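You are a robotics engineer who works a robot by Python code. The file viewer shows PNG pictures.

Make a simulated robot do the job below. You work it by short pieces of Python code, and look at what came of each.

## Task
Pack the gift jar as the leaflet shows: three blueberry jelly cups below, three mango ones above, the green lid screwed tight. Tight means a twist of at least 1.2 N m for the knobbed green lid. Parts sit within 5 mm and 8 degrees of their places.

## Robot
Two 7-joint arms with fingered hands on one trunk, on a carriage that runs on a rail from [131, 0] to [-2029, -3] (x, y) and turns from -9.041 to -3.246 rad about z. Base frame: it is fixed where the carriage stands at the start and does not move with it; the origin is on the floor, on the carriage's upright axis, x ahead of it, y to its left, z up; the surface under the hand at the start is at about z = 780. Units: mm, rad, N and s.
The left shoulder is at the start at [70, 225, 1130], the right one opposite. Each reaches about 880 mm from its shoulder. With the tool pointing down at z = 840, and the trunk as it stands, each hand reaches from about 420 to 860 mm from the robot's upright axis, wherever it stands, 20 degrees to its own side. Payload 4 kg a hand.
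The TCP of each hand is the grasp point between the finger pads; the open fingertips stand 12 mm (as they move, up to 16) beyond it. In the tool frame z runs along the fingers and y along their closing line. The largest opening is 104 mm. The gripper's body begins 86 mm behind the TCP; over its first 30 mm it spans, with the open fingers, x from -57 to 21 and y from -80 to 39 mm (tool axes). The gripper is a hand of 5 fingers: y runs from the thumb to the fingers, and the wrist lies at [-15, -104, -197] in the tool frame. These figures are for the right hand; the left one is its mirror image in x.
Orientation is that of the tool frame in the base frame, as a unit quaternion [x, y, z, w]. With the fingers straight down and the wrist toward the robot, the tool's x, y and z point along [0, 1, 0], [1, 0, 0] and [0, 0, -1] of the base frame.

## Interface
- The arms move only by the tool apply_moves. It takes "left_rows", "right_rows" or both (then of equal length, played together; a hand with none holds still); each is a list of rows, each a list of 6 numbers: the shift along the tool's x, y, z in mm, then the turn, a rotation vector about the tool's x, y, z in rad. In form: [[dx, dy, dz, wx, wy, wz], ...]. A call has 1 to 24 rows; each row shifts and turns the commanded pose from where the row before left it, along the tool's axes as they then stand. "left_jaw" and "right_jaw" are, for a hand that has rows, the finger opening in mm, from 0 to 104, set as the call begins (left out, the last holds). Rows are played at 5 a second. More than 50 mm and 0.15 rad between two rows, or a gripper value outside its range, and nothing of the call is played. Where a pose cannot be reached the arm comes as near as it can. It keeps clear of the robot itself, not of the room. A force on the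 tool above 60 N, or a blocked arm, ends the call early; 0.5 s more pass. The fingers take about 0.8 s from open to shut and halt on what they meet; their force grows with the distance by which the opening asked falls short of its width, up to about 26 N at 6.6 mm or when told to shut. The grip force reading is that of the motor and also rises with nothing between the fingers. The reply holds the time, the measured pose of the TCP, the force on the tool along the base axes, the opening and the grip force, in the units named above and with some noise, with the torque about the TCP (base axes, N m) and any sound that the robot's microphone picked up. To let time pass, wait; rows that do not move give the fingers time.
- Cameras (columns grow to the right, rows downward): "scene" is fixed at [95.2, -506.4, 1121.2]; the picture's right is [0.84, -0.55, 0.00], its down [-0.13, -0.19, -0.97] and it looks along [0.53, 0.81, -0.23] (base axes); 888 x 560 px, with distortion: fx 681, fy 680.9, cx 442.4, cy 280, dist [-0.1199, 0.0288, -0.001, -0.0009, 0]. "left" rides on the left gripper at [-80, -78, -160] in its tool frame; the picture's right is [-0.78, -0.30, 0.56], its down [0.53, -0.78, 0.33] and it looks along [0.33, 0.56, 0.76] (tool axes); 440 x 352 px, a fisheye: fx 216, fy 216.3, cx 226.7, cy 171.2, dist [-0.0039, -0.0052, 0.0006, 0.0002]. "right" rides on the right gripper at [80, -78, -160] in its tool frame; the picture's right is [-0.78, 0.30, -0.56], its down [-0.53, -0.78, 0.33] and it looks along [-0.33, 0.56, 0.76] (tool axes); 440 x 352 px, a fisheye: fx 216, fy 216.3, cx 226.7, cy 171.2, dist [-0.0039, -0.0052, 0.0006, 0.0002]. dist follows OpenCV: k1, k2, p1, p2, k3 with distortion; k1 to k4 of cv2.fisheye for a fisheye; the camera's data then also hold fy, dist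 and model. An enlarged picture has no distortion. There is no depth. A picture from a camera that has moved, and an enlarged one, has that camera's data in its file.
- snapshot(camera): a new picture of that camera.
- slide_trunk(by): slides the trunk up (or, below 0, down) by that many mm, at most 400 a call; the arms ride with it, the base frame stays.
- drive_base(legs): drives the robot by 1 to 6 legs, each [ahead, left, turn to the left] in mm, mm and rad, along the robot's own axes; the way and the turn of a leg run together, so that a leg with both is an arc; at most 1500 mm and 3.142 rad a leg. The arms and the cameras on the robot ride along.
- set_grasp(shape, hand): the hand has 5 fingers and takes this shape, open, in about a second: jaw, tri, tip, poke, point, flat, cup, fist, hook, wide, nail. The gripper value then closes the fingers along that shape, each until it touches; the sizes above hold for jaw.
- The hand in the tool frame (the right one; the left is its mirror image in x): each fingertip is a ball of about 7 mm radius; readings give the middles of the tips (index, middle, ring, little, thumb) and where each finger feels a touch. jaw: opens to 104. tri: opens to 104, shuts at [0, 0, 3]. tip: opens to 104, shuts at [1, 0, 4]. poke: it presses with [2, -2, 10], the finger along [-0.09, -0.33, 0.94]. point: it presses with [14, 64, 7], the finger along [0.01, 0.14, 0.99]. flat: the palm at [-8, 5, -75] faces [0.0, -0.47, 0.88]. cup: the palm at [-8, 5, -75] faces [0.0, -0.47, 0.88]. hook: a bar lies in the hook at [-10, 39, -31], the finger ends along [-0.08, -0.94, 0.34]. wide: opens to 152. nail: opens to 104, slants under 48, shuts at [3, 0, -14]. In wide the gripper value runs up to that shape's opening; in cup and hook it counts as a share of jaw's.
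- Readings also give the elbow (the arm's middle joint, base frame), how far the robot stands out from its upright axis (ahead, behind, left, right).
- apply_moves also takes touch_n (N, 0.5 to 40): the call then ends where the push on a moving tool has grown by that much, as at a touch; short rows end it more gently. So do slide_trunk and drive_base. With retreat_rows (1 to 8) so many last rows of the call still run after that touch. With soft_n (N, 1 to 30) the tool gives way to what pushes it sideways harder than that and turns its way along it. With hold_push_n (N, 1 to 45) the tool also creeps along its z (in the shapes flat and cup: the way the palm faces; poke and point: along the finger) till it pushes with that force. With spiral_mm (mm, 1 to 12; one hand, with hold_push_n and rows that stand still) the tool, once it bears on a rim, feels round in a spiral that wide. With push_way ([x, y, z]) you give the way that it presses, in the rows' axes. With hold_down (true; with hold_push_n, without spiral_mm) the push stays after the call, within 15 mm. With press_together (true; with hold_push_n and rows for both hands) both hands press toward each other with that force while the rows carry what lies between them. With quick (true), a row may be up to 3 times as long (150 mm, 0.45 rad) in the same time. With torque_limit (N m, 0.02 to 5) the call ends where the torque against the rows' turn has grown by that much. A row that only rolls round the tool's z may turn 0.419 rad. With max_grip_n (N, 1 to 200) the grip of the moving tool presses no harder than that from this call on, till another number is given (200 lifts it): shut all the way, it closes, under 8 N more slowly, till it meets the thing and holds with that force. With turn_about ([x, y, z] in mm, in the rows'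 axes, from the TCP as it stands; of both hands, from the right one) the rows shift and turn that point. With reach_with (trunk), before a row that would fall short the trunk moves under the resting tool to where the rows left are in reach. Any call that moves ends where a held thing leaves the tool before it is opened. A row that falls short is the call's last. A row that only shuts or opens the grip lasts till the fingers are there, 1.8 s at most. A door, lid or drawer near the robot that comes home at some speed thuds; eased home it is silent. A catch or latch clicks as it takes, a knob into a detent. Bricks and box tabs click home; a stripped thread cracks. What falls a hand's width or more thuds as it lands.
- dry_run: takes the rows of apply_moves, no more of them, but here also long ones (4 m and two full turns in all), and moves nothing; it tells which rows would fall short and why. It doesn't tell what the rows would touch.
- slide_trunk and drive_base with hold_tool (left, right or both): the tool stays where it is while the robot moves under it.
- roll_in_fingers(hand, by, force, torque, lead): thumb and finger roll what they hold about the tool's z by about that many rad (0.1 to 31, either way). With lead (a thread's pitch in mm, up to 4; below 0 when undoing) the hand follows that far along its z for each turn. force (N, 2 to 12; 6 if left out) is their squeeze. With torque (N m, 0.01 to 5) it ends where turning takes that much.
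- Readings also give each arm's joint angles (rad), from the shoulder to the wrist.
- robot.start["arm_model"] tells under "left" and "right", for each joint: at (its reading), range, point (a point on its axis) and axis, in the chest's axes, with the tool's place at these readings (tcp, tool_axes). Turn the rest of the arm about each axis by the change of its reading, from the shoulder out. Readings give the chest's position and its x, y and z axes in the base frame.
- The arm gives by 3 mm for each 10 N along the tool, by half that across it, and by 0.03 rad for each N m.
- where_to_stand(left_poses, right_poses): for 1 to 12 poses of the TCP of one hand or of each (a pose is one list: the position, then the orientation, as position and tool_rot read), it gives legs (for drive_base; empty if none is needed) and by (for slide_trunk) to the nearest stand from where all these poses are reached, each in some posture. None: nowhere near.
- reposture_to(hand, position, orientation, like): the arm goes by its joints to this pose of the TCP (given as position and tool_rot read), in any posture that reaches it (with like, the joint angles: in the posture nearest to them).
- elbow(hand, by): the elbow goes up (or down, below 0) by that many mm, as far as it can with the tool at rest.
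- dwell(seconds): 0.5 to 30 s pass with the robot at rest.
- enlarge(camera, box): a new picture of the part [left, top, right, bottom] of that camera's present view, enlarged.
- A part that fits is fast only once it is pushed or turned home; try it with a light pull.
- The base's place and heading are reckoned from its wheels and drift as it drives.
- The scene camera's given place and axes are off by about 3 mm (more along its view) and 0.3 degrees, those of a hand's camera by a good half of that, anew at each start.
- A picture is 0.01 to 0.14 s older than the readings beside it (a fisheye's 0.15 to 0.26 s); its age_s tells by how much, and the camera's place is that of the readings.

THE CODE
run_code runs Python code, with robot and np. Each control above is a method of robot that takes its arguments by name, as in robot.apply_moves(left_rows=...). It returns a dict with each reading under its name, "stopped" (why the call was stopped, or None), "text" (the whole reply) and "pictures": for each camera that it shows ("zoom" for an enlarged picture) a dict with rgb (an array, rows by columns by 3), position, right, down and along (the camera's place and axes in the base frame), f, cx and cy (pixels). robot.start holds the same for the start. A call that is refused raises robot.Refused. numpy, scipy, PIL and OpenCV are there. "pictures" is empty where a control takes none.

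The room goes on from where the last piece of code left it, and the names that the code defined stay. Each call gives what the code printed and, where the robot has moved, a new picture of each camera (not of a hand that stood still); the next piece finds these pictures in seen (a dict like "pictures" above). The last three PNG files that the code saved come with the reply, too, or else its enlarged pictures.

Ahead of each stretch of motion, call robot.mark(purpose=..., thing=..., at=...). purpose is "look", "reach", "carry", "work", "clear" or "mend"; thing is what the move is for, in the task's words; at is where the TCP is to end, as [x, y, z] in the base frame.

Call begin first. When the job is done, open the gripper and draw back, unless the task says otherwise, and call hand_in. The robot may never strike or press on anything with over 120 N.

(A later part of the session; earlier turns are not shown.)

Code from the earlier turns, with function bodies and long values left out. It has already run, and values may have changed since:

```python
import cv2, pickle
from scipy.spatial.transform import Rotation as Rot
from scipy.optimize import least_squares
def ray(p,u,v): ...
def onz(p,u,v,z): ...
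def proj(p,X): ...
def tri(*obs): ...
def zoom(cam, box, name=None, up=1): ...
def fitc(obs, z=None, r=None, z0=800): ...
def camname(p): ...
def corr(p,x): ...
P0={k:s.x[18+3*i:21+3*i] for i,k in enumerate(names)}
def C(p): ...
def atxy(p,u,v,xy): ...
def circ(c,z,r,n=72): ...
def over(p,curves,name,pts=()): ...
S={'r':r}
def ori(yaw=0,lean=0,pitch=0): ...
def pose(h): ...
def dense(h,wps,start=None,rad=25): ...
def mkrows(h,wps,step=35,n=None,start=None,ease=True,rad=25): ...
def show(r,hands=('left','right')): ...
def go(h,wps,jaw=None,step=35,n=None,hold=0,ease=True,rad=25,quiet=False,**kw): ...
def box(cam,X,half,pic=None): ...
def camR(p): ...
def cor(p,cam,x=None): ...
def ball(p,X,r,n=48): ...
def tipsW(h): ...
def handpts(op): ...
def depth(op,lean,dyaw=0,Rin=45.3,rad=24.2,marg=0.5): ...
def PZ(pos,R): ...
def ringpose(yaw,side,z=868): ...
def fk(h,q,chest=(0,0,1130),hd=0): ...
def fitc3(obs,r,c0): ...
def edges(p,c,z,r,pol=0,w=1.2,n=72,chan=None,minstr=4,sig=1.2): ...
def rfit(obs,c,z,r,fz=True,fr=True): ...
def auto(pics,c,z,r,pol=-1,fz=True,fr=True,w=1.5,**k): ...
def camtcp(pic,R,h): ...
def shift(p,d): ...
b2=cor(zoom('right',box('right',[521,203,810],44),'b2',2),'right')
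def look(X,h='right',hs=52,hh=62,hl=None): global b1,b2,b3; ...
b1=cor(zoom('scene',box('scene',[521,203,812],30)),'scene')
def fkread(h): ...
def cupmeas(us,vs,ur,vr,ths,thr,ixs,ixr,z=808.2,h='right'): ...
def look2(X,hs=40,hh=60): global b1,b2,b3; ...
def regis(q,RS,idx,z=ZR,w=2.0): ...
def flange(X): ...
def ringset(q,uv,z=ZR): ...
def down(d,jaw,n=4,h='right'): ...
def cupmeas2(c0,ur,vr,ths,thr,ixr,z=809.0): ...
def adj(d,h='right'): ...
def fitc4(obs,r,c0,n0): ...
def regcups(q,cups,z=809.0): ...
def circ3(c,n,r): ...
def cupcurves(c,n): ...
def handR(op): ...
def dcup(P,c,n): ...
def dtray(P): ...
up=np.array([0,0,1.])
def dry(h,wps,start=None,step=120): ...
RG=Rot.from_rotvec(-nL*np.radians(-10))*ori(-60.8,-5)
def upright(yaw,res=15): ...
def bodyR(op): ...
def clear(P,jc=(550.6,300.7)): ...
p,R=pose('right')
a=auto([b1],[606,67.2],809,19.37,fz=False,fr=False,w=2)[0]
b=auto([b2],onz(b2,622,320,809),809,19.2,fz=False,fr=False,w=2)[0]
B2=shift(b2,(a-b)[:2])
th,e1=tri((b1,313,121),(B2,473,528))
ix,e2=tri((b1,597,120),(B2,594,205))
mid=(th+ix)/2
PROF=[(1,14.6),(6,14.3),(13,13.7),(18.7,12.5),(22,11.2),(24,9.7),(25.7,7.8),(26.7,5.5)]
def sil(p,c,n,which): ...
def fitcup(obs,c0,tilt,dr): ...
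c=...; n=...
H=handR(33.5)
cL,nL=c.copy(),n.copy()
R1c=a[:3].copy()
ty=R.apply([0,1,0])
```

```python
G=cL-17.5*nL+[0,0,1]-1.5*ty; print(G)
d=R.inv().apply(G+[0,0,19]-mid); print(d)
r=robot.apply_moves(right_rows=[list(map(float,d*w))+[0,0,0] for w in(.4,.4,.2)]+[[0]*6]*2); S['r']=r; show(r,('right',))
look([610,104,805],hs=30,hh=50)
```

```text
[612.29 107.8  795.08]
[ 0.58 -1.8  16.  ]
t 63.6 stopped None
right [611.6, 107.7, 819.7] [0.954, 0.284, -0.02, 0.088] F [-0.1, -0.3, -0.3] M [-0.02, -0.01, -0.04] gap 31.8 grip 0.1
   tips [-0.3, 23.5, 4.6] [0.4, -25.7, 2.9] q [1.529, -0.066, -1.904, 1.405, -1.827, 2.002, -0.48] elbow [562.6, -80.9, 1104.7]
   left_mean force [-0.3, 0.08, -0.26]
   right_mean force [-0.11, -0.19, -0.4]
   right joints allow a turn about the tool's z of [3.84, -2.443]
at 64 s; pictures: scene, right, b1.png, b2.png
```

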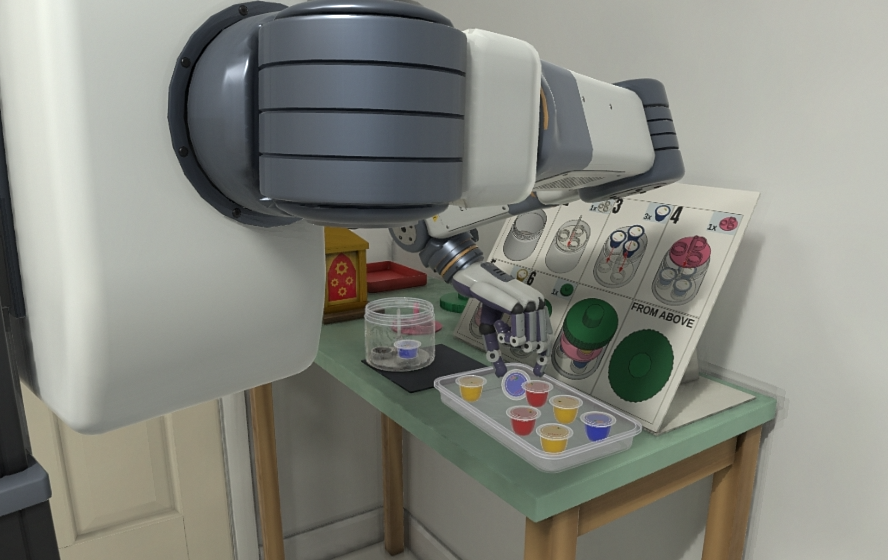

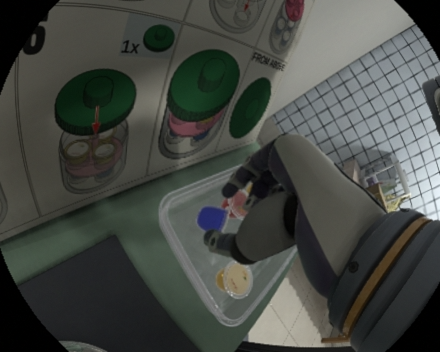

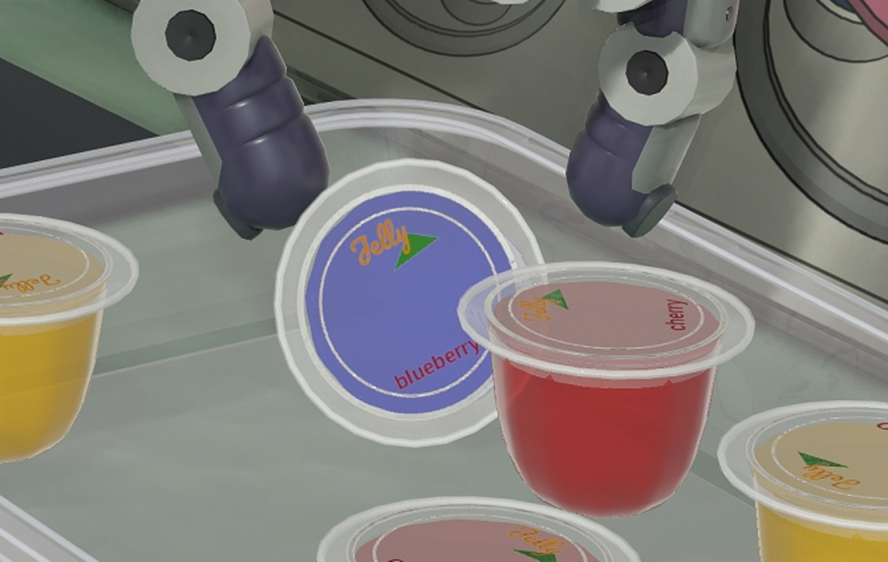

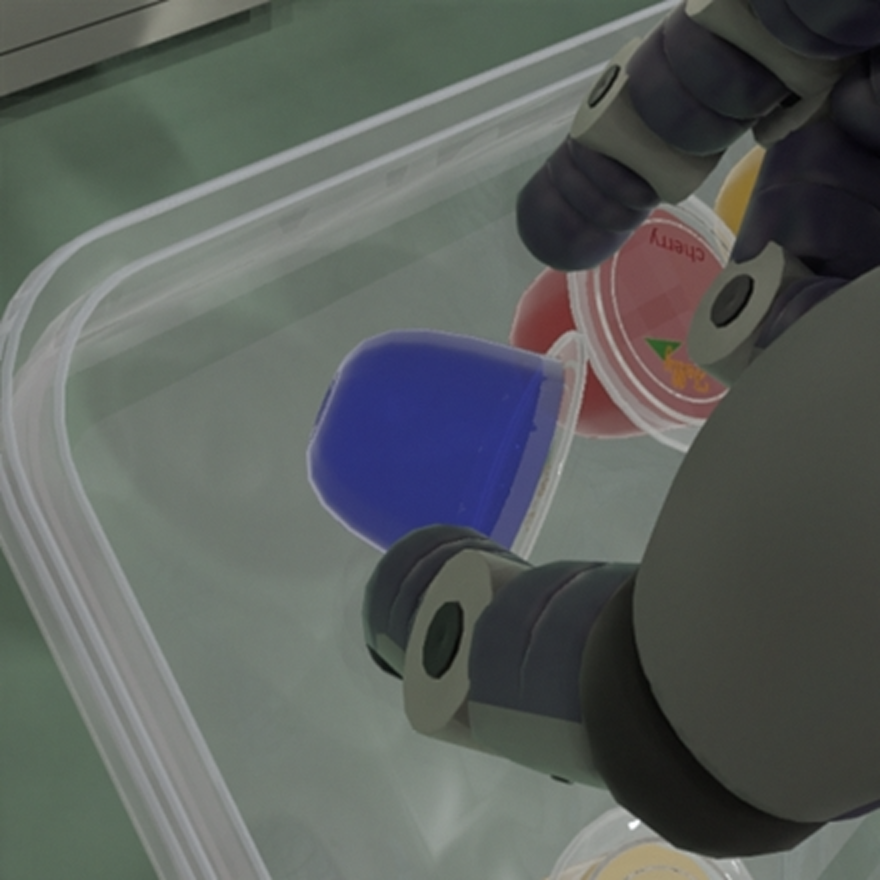

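```python
b=rfit([(b2,[(569,290),(590,365),(635,420),(685,449),(690,200),(725,230)])],R1c,809,19.2,fz=False,fr=False)[0]; print(b,R1c)
B2=shift(b2,(R1c-b[:3])[:2])
th,e1=tri((b1,274,178),(B2,427,587)); ix,e2=tri((b1,615,178),(B2,568,220)); mid=(th+ix)/2
p,R=pose('right'); print(th,ix,e1,e2,'mid',mid,'mid-tcp',mid-p,'G-mid',G-mid,'index to R1',np.linalg.norm(ix[:2]-R1c[:2]))
dd=G-mid
if np.linalg.norm(dd[:2])<3:
    rows=[list(map(float,R.inv().apply([dd[0]*l,dd[1]*l,dd[2]*w])))+[0,0,0] for l,w in((1,.1),(0,.25),(0,.25),(0,.25),(0,.15))]+[[0]*6]*2
    r=robot.apply_moves(right_rows=rows,touch_n=3); S['r']=r; show(r,('right',))
    look([610,104,800],hs=30,hh=50)
```

```text
[604.83  65.31 809.    19.2 ] [606.16  67.15 809.  ]
[599.86 127.01 810.49] [625.12  86.98 818.06] [1.0, 1.0] [0.32, 0.32] mid [612.49 107.   814.28] mid-tcp [ 0.89 -0.7  -5.42] G-mid [ -0.2    0.81 -19.2 ] index to R1 27.433292602513063
t 65.1 stopped None
right [609.3, 107.5, 801.5] [0.955, 0.284, -0.021, 0.087] F [0.2, 0.5, -0.2] M [0.03, -0.02, 0.0] gap 31.8 grip 0.0
   tips [-0.3, 23.5, 4.6] [0.4, -25.7, 2.9] q [1.464, -0.068, -1.892, 1.375, -1.894, 2.004, -0.489] elbow [559.8, -82.0, 1080.5]
   left_mean force [-0.2, 0.05, 0.47]
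   right_mean force [-0.16, 0.68, 0.01]
   right joints allow a turn about the tool's z of [3.665, -2.443]
at 65 s; pictures: scene, right, b1.png, b2.png
```

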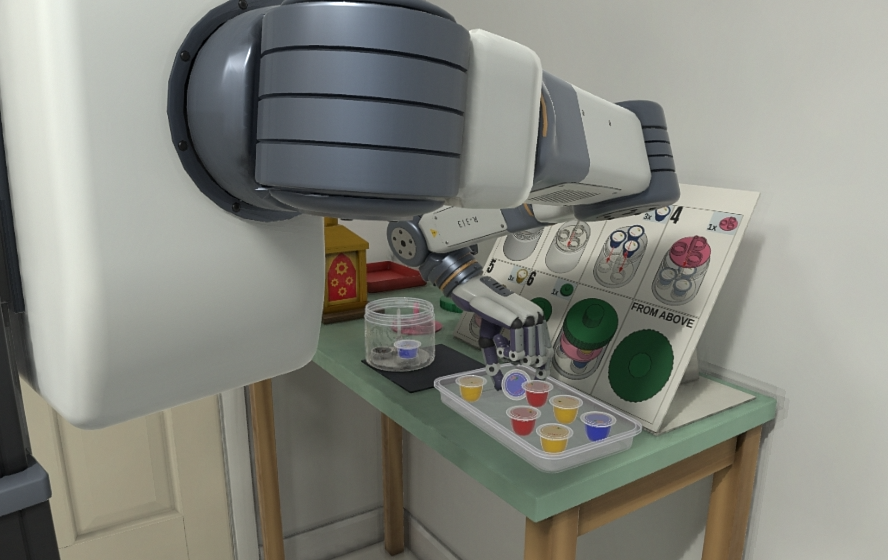

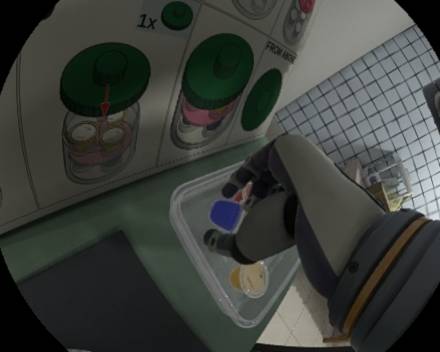

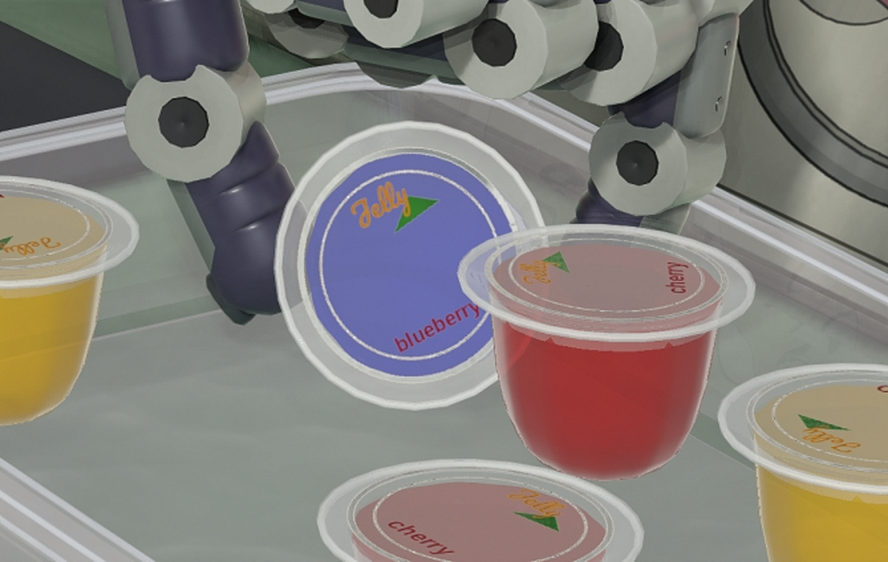

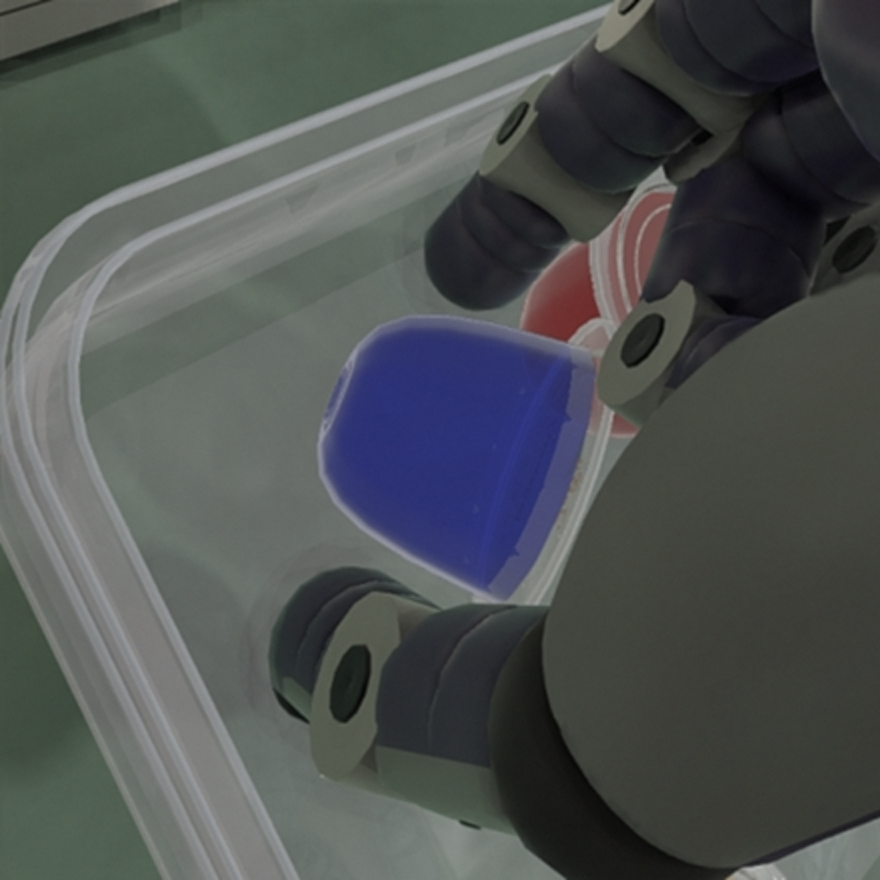

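```python
r=robot.apply_moves(right_rows=[[0]*6]*3,right_jaw=0,max_grip_n=2); S['r']=r; show(r,('right',))
if r.get('right_touch') and r['right_touch'][0] and r['right_touch'][4] and r['right_finger_gap']>18:
    p,R=pose('right')
    r=go('right',[(p+[-1.5,4,3],R),(p+[-2,6,10],R)],n=4,hold=1,rad=2)
look([610,106,804],hs=30,hh=50)
```

```text
t 66.3 stopped None
right [609.5, 107.4, 801.5] [0.955, 0.284, -0.021, 0.087] F [0.7, -0.1, 0.5] M [0.01, 0.04, 0.01] gap 21.8 grip 2.1
   tips [0.5, 17.7, 4.4] [0.3, -18.7, 3.9] q [1.464, -0.068, -1.892, 1.375, -1.894, 2.004, -0.489] elbow [559.8, -82.0, 1080.5]
   left_mean force [-0.23, 0.14, 0.17]
   right_mean force [0.11, -0.08, 0.24]
   right_touch [[-1.2, 12.9, 4.5], None, None, None, [-0.4, -13.2, 2.3]]
   right joints allow a turn about the tool's z of [3.665, -2.443]
t 67.7 stopped None
right [608.0, 113.7, 810.4] [0.954, 0.284, -0.02, 0.088] F [-0.1, 0.1, 0.9] M [0.0, 0.02, -0.01] gap 21.8 grip 2.1
   tips [0.5, 17.7, 4.4] [0.3, -18.7, 3.9] q [1.477, -0.082, -1.88, 1.372, -1.88, 2.019, -0.489] elbow [559.5, -77.0, 1086.9]
   right_touch [[-1.1, 12.4, 4.1], None, None, None, [-1.0, -13.1, 2.9]]
   right joints allow a turn about the tool's z of [3.84, -2.443]
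at 68 s; pictures: scene, right, b1.png, b2.png
```

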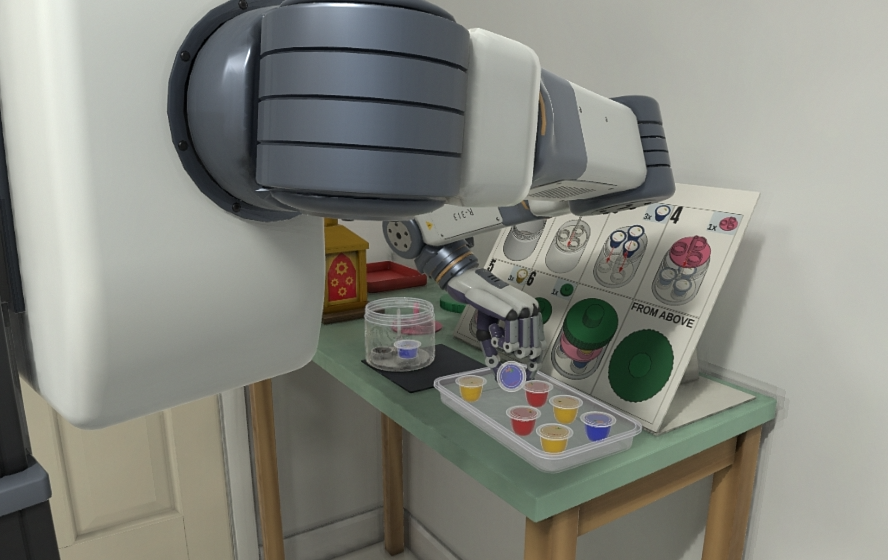

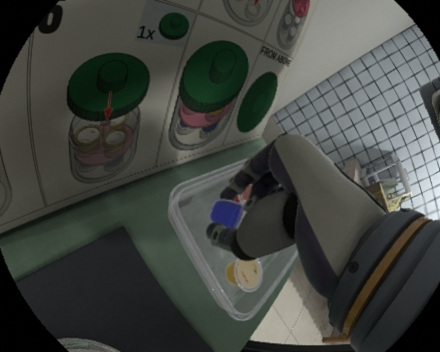

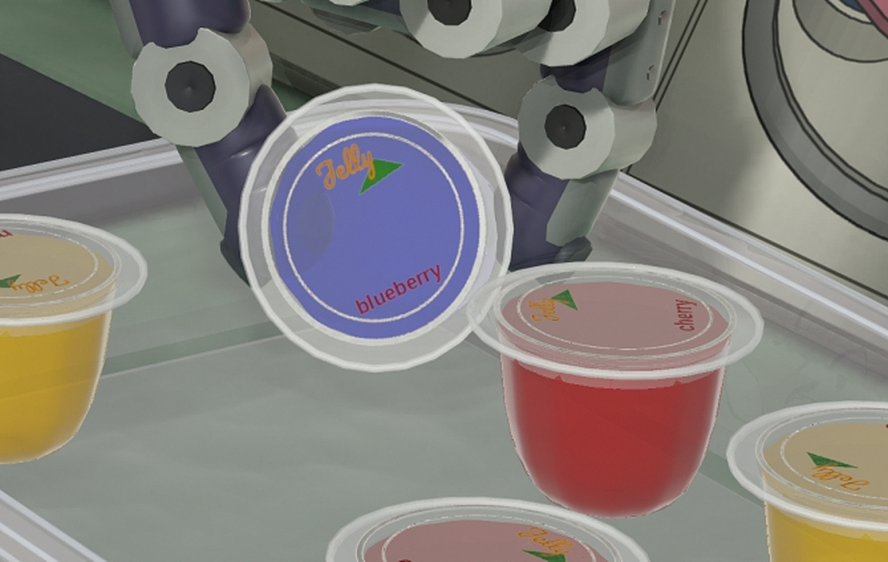

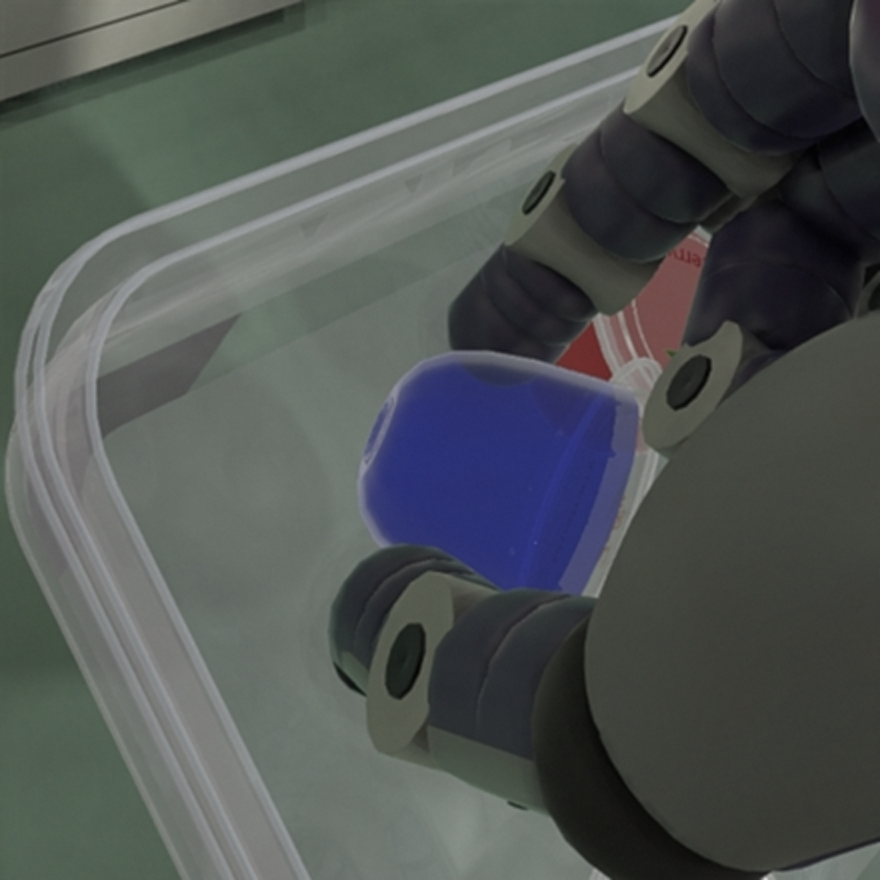

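```python
p,R=pose('right')
B2=shift(b2,[0.8,2.0])
c,n=fitcup([(b1,'f',[(241,215),(255,295),(300,350),(365,371),(435,355),(490,300),(512,220),(495,150),(445,100),(385,84),(320,98),(265,150)]),(B2,'f',[(640,357),(652,470),(610,575),(612,375)]),(B2,'b',[(358,480),(372,425),(400,380),(450,351),(520,360),(370,528),(580,376)])],cL+[-1.5,6,9],66,211)
ct=R.inv().apply(c-p-[0.9,-0.7,0]); nt=R.inv().apply(n); print(ct,nt)
up=np.array([0,0,1.])
cur=[(p+[-3,5,45],R)]
for yaw,res,gx,gy in[(62,15,514,204),(66,15,514,206),(70,15,514,207),(66,20,514,206)]:
    Ru=upright(yaw,res); nw=Ru.apply(nt); T=np.array([gx,gy,782.5+5.5*np.sin(np.radians(res))])+26.7*nw-Ru.apply(ct)
    print(yaw,res,T,Ru.apply([0,0,-1]),Ru.apply([0,1,0]),clear(Ru.apply(bodyR(27))+T),clear(Ru.apply(bodyR(44))+T))
    dry('right',cur+[([560,170,870],ori(15,-15)),(T+[-5,0,35],Ru),(T,Ru)])
```

```text
[595.36 103.48 812.    62.94 210.25] 0.4992424910926555
[-16.61   0.69  -0.02] [-0.93  0.02 -0.38]
62 15 [511.09 205.12 796.44] [-0.71  0.37  0.6 ] [0.47 0.88 0.02] {'jar': np.float64(9.9), 'table': np.float64(4.2), 'tray': np.float64(15.1), 'leaflet': np.float64(125.9)} {'jar': np.float64(6.6), 'table': np.float64(4.1), 'tray': np.float64(11.4), 'leaflet': np.float64(122.7)}
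8 rows: every row is in reach
right 
66 15 [511.02 206.91 796.44] [-0.73  0.32  0.6 ] [0.41 0.91 0.02] {'jar': np.float64(11.1), 'table': np.float64(4.2), 'tray': np.float64(16.0), 'leaflet': np.float64(127.0)} {'jar': np.float64(7.6), 'table': np.float64(4.1), 'tray': np.float64(11.0), 'leaflet': np.float64(124.3)}
8 rows: every row is in reach
right 
70 15 [510.97 207.7  796.44] [-0.75  0.27  0.6 ] [0.35 0.94 0.02] {'jar': np.float64(13.2), 'table': np.float64(4.2), 'tray': np.float64(16.1), 'leaflet': np.float64(128.2)} {'jar': np.float64(7.7), 'table': np.float64(4.1), 'tray': np.float64(10.0), 'leaflet': np.float64(125.9)}
8 rows: every row is in reach
right 
66 20 [512.03 206.46 797.12] [-0.68  0.29  0.67] [0.41 0.91 0.02] {'jar': np.float64(10.1), 'table': np.float64(4.5), 'tray': np.float64(15.5), 'leaflet': np.float64(126.4)} {'jar': np.float64(6.8), 'table': np.float64(4.4), 'tray': np.float64(10.4), 'leaflet': np.float64(123.6)}
8 rows: every row is in reach
right
at 68 s; pictures: scene
```

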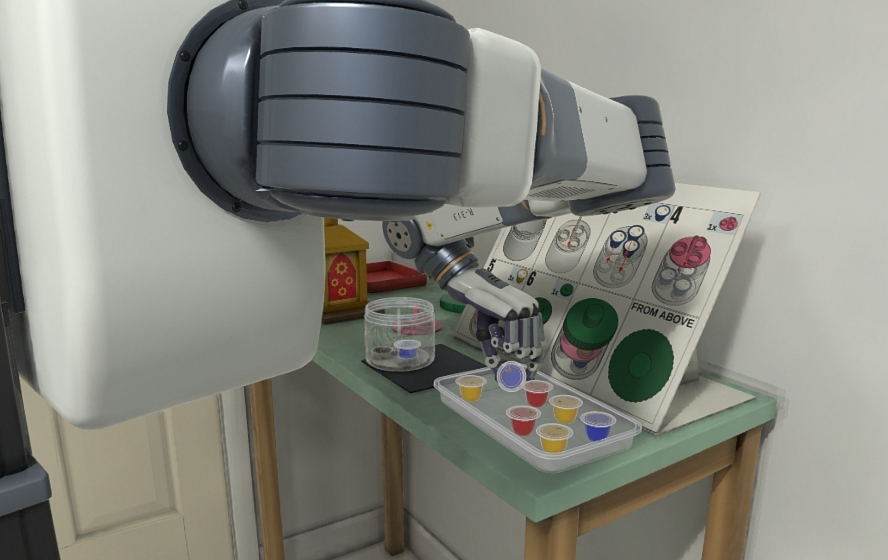

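```python
Ru=upright(68,12); nw=Ru.apply(nt); T=np.array([516,206,782.5+1.2])+26.7*nw-Ru.apply(ct)
def pathclear(h,wps,op,rad=20,every=8):
    PP,QQ=dense(h,wps,None,rad); Bd=bodyR(op)*([1,1,1] if h=='right' else [-1,1,1]); best={}
    for i in range(0,len(PP),every):
        for k,v in clear(QQ[i].apply(Bd)+PP[i]).items():
            if k not in best or v<best[k][0]: best[k]=(float(v),round(i/len(PP),2))
    return best
wp=[(p+[-6,6,48],Rot.from_euler('z',8,degrees=True)*R),([555,150,865],ori(20,-18)),([515,188,838],Ru),(T+[0,0,7],Ru)]
print(T,pathclear('right',wp,27))
rows=mkrows('right',wp,step=35,rad=20); print(len(rows))
t=robot.dry_run(right_rows=rows[:24])['text']; print(t)
pc=pathclear('right',wp,27)
if 'every row' in t and pc['jar'][0]>6 and pc['leaflet'][0]>10:
    robot.mark(purpose='mend',thing='blueberry jelly cup',at=list(map(float,T)))
    r=go('right',wp,step=35,rad=20,hold=1)
    look([516,206,800],hs=32,hh=52)
```

```text
[512.39 207.05 796.04] {'jar': (12.5, 1.0), 'table': (12.9, 1.0), 'tray': (0.0, 0.0), 'leaflet': (48.1, 0.0)}
21
every row is in reach
right fingertips at the last pose, as now bent (base frame): [[522.0, 222.0, 801.0], [477.0, 217.0, 838.0], [478.0, 213.0, 856.0], [480.0, 211.0, 870.0], [508.0, 188.0, 801.0]]
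t 72.3 stopped None
right [513.3, 206.8, 802.8] [0.174, 0.865, -0.081, 0.463] F [0.2, -0.7, -0.8] M [0.01, -0.01, 0.02] gap 21.8 grip 2.3
   tips [0.5, 17.7, 4.4] [0.3, -18.7, 3.9] q [1.377, -0.209, -2.094, 1.854, -2.864, 1.796, -2.159] elbow [535.8, -39.2, 1052.1]
   right_touch [[-0.9, 13.2, 3.9], None, None, None, [-1.2, -12.2, 2.2]]
   right joints allow a turn about the tool's z of [0.349, -0.873]
at 72 s; pictures: scene, right, b1.png, b2.png
```

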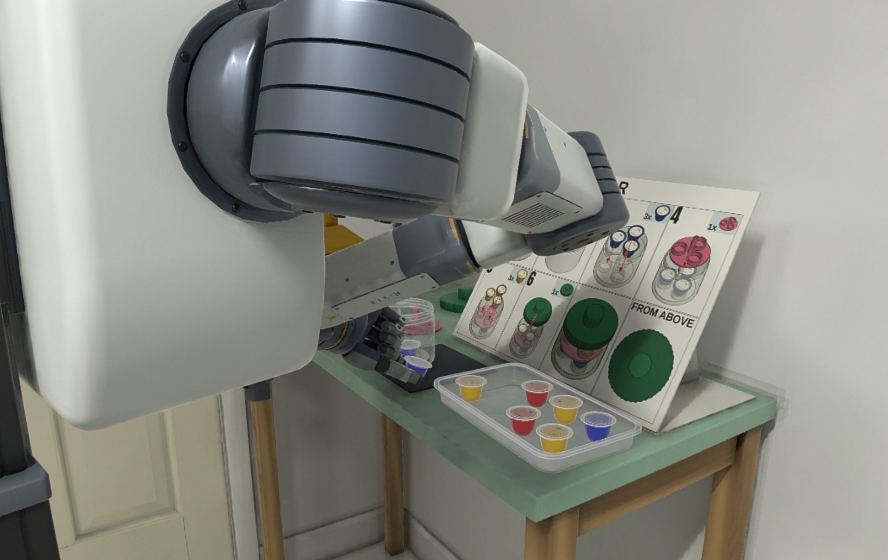

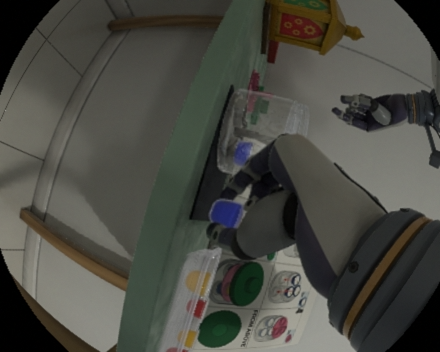

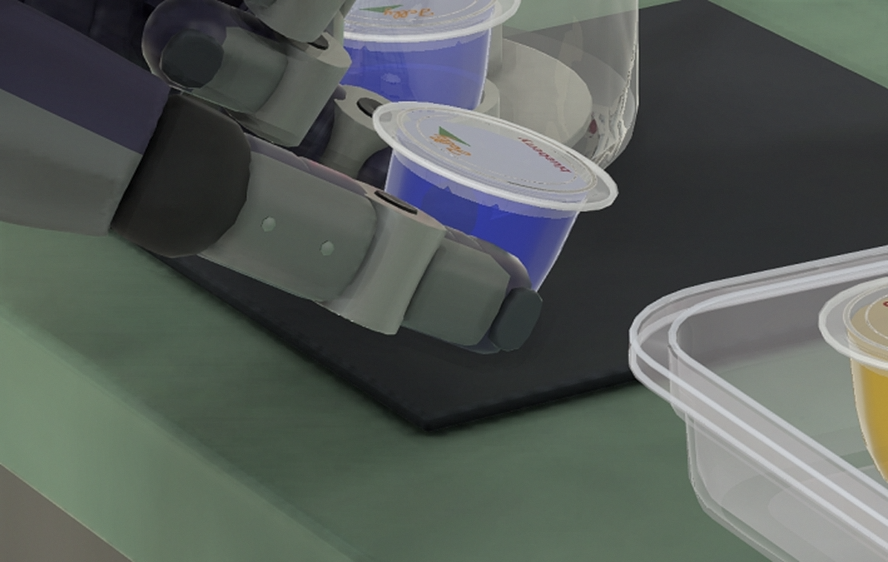

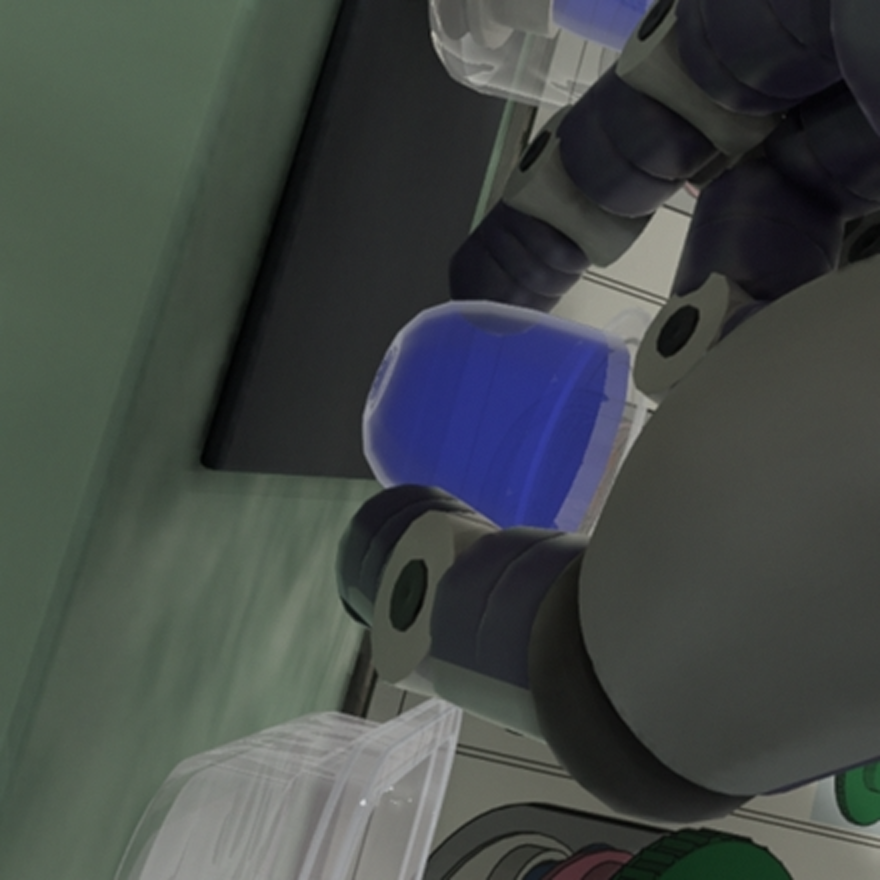

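```python
p,R=pose('right')
m2=onz(b2,203,463,781); print(m2,P0['m2'])
o,d=ray(b2,203,463); w=np.array([502.7,190,780.8])-o; B2=shift(b2,w-d*(w@d)); print(w-d*(w@d))
c,n=fitcup([(b1,'f',[(372,115),(400,101),(470,110),(560,145),(617,188),(600,209),(540,207),(450,182),(390,145)]),(b1,'b',[(386,185),(560,255),(578,215)]),(B2,'b',[(362,425),(378,365),(410,322),(465,299),(540,312),(600,332),(378,480)])],p+R.apply(ct),17,-22)
print('bottom',c-26.7*n,'lowest',min(circ3(c-h*n,n,r)[:,2].min() for h,r in PROF))
for ang in(5,8):
    Rn=Rot.from_rotvec(R.apply([0,1,0])*np.radians(-ang))*R; print(Rn.apply(R.inv().apply(n)),clear(Rn.apply(bodyR(44))+p+[0,0,-7]))
    dry('right',[(p+[0,0,-7],Rn)])
```

```text
[480.07 195.11 781.  ] [502.74 190.03 781.09]
[ 1.13 -4.11  5.23]
[521.1  201.51 815.82  19.02 -18.8 ] 1.7802752149006427
bottom [512.86 204.31 790.58] lowest 788.7862539004755
[ 0.23 -0.07  0.97] {'jar': np.float64(7.2), 'table': np.float64(4.2), 'tray': np.float64(8.3), 'leaflet': np.float64(122.8)}
1 rows: every row is in reach
right 
[ 0.18 -0.06  0.98] {'jar': np.float64(7.2), 'table': np.float64(4.4), 'tray': np.float64(8.2), 'leaflet': np.float64(122.7)}
1 rows: every row is in reach
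right
at 72 s; pictures: scene
```

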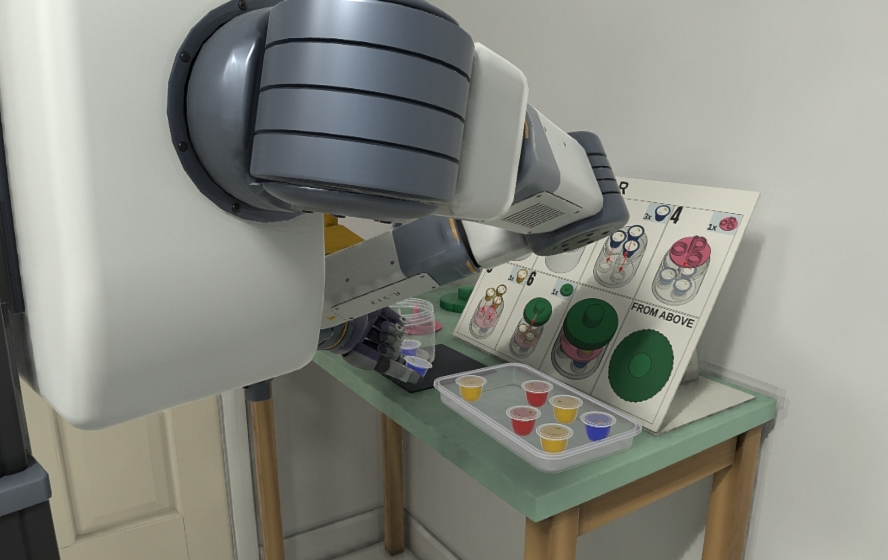

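```python
Rn=Rot.from_rotvec(R.apply([0,1,0])*np.radians(-9))*R
r=go('right',[(p+[0.5,0,-4.5],Rn)],n=4,hold=3)
look([516,206,797],hs=32,hh=52)
```

```text
t 73.8 stopped None
right [511.9, 206.4, 798.6] [0.164, 0.828, -0.097, 0.528] F [-0.4, -0.1, -0.5] M [0.01, 0.0, -0.04] gap 21.8 grip 2.0
   tips [0.5, 17.7, 4.4] [0.3, -18.7, 3.9] q [1.379, -0.312, -2.21, 1.775, -2.869, 1.871, -2.145] elbow [519.1, -12.0, 1058.9]
   left_mean force [-0.21, 0.16, -0.02]
   right_mean force [0.04, 0.34, -0.13]
   right_touch [[-1.3, 13.4, 4.0], None, None, None, [-1.1, -11.6, 1.8]]
   right joints allow a turn about the tool's z of [0.0, -0.873]
at 74 s; pictures: scene, right, b1.png, b2.png
```

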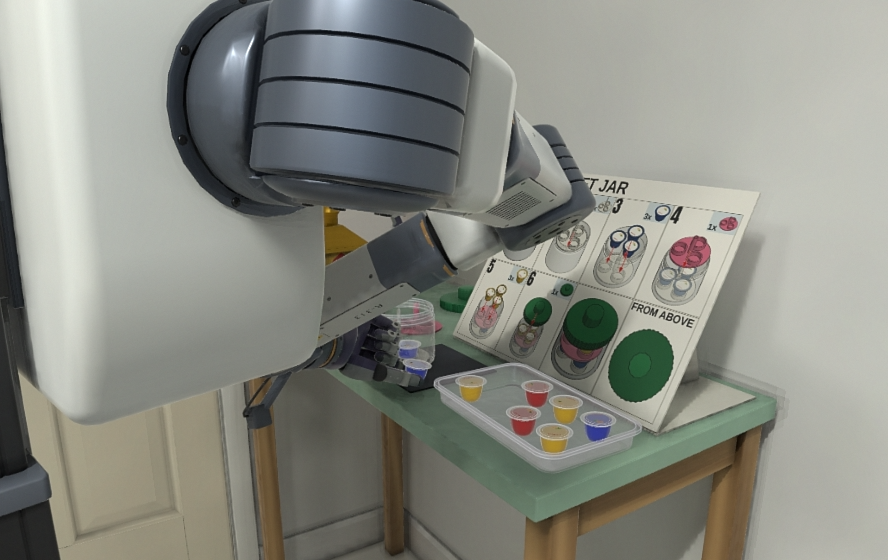

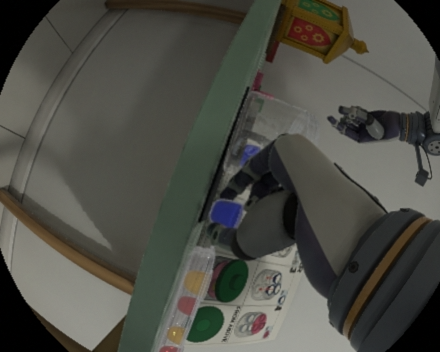

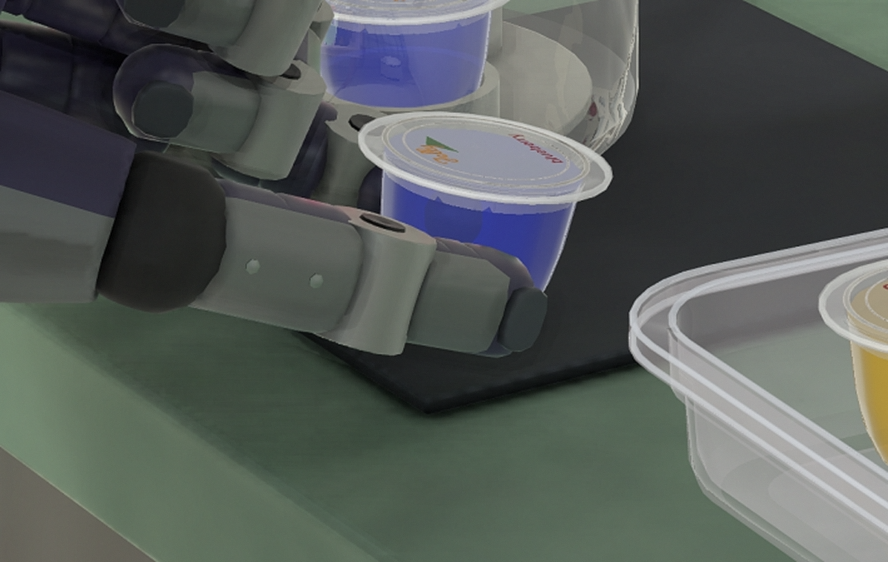

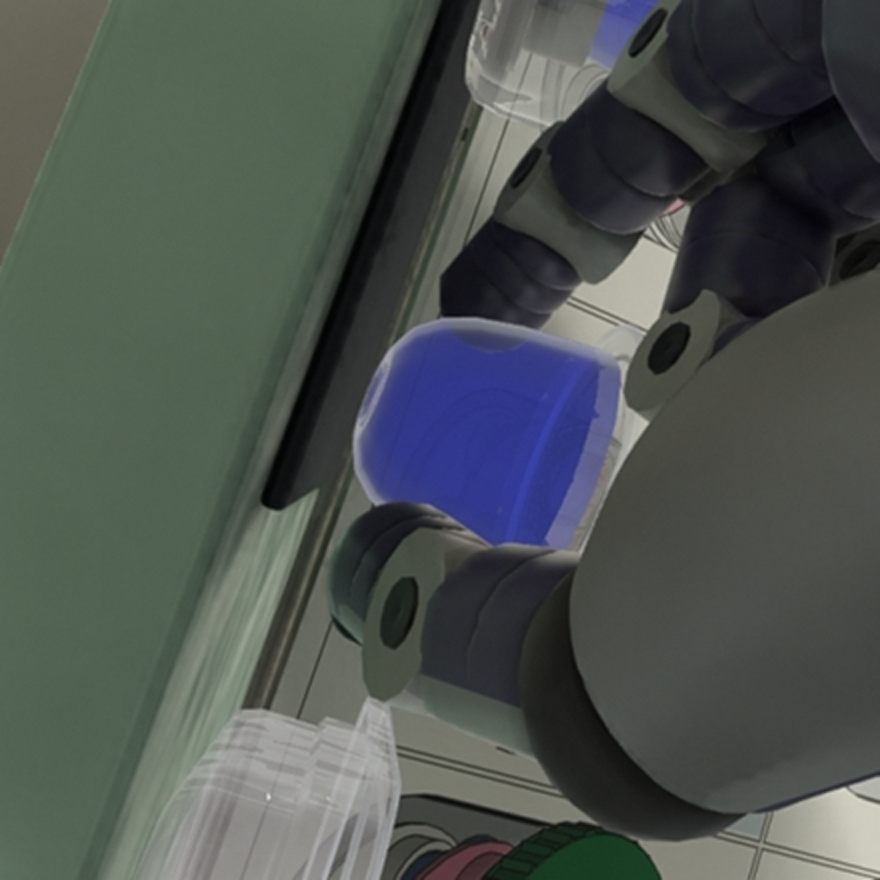

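```python
p,R=pose('right')
o,d=ray(b2,272,507); w=np.array([502.7,190,780.8])-o; B2=shift(b2,w-d*(w@d)); print(w-d*(w@d))
c,n=fitcup([(b1,'f',[(358,138),(385,117),(450,112),(540,127),(611,172),(595,197),(530,204),(440,190),(380,165)]),(b1,'b',[(382,200),(560,255),(576,205)]),(B2,'b',[(352,445),(368,385),(400,338),(455,317),(530,328),(600,352),(370,498)])],p+R.apply(ct),10,-22)
low=min(circ3(c-h*n,n,r)[:,2].min() for h,r in PROF); print('bottom',c-26.7*n,'lowest',low)
dz=min(max(low-781.8,0),6)
r=go('right',[(p+[0,0,-dz],R)],n=3,hold=3,touch_n=1.5)
look([516,206,797],hs=32,hh=52)
```

```text
[-0.11 -1.81  0.07]
[520.71 203.74 812.35  10.58 -15.13] 0.25336644413311127
bottom [515.97 205.02 786.1 ] lowest 785.0929501128539
t 75.2 stopped None
right [512.3, 206.1, 795.3] [0.164, 0.828, -0.097, 0.528] F [0.3, 0.5, -0.1] M [-0.01, 0.01, -0.01] gap 21.8 grip 2.5
   tips [0.5, 17.7, 4.4] [0.3, -18.7, 3.9] q [1.374, -0.314, -2.217, 1.768, -2.871, 1.868, -2.14] elbow [516.9, -14.9, 1055.2]
   left_mean force [0.16, 0.0, -0.36]
   right_mean force [0.09, 0.14, -0.17]
   right_touch [[-0.9, 13.3, 4.2], None, None, None, [-0.8, -12.6, 2.1]]
   right joints allow a turn about the tool's z of [0.0, -0.873]
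at 75 s; pictures: scene, right, b1.png, b2.png
```

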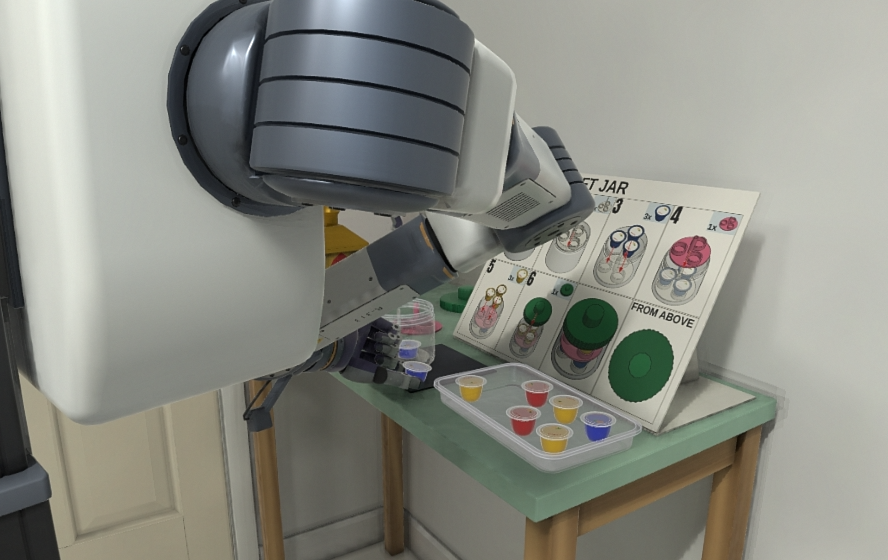

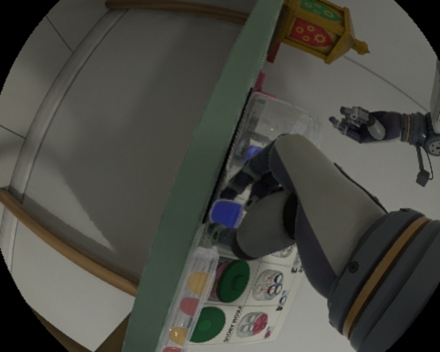

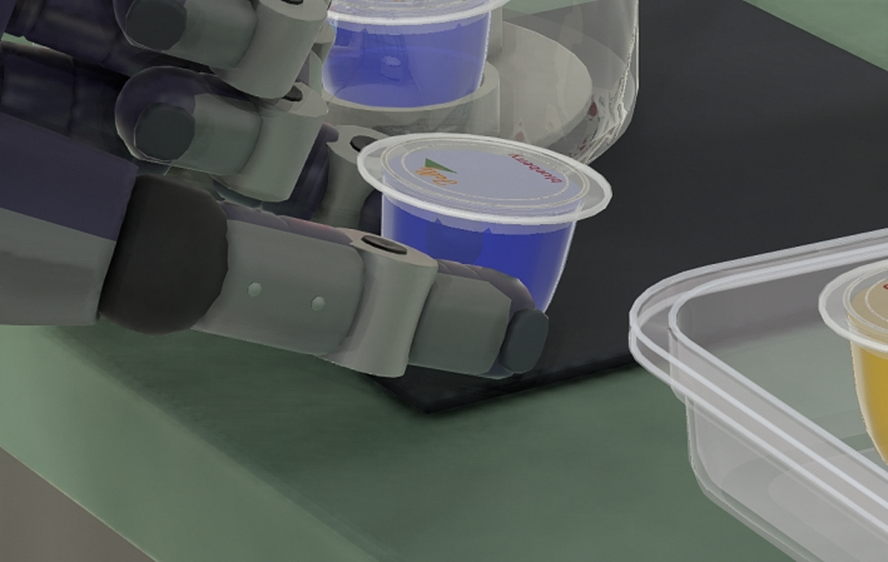

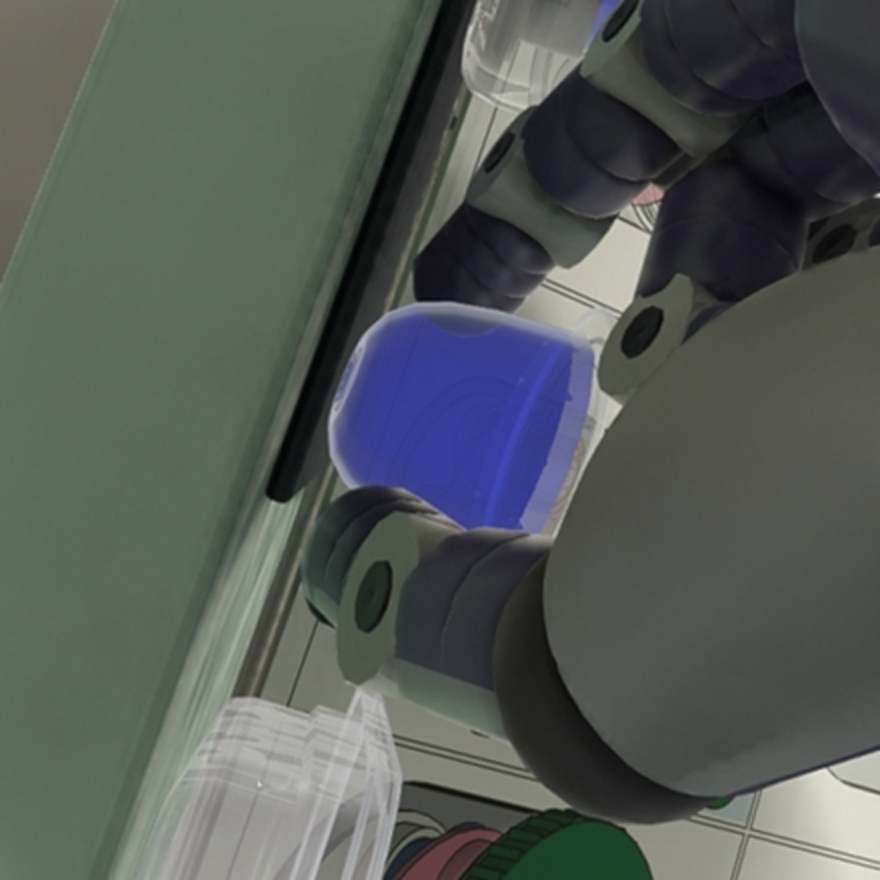

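```python
p,R=pose('right')
r=go('right',[(p+[0,0,-0.9],R)],n=1,hold=1,quiet=True)
r=robot.apply_moves(right_rows=[[0]*6]*4,right_jaw=47); S['r']=r; show(r,('right',))
look([516,206,797],hs=32,hh=52)
```

```text
t 77.5 stopped None
right [512.9, 206.1, 793.9] [0.166, 0.828, -0.096, 0.527] F [0.2, -0.7, 0.5] M [0.0, 0.03, 0.04] gap 46.1 grip 0.0
   tips [-0.2, 29.9, 3.3] [-0.3, -32.2, 3.0] q [1.372, -0.314, -2.218, 1.766, -2.873, 1.866, -2.138] elbow [515.2, -13.6, 1051.8]
   left_mean force [0.01, -0.03, 0.14]
   right_mean force [-0.11, 0.07, 0.36]
   right joints allow a turn about the tool's z of [0.0, -0.873]
at 78 s; pictures: scene, right, b1.png, b2.png
```

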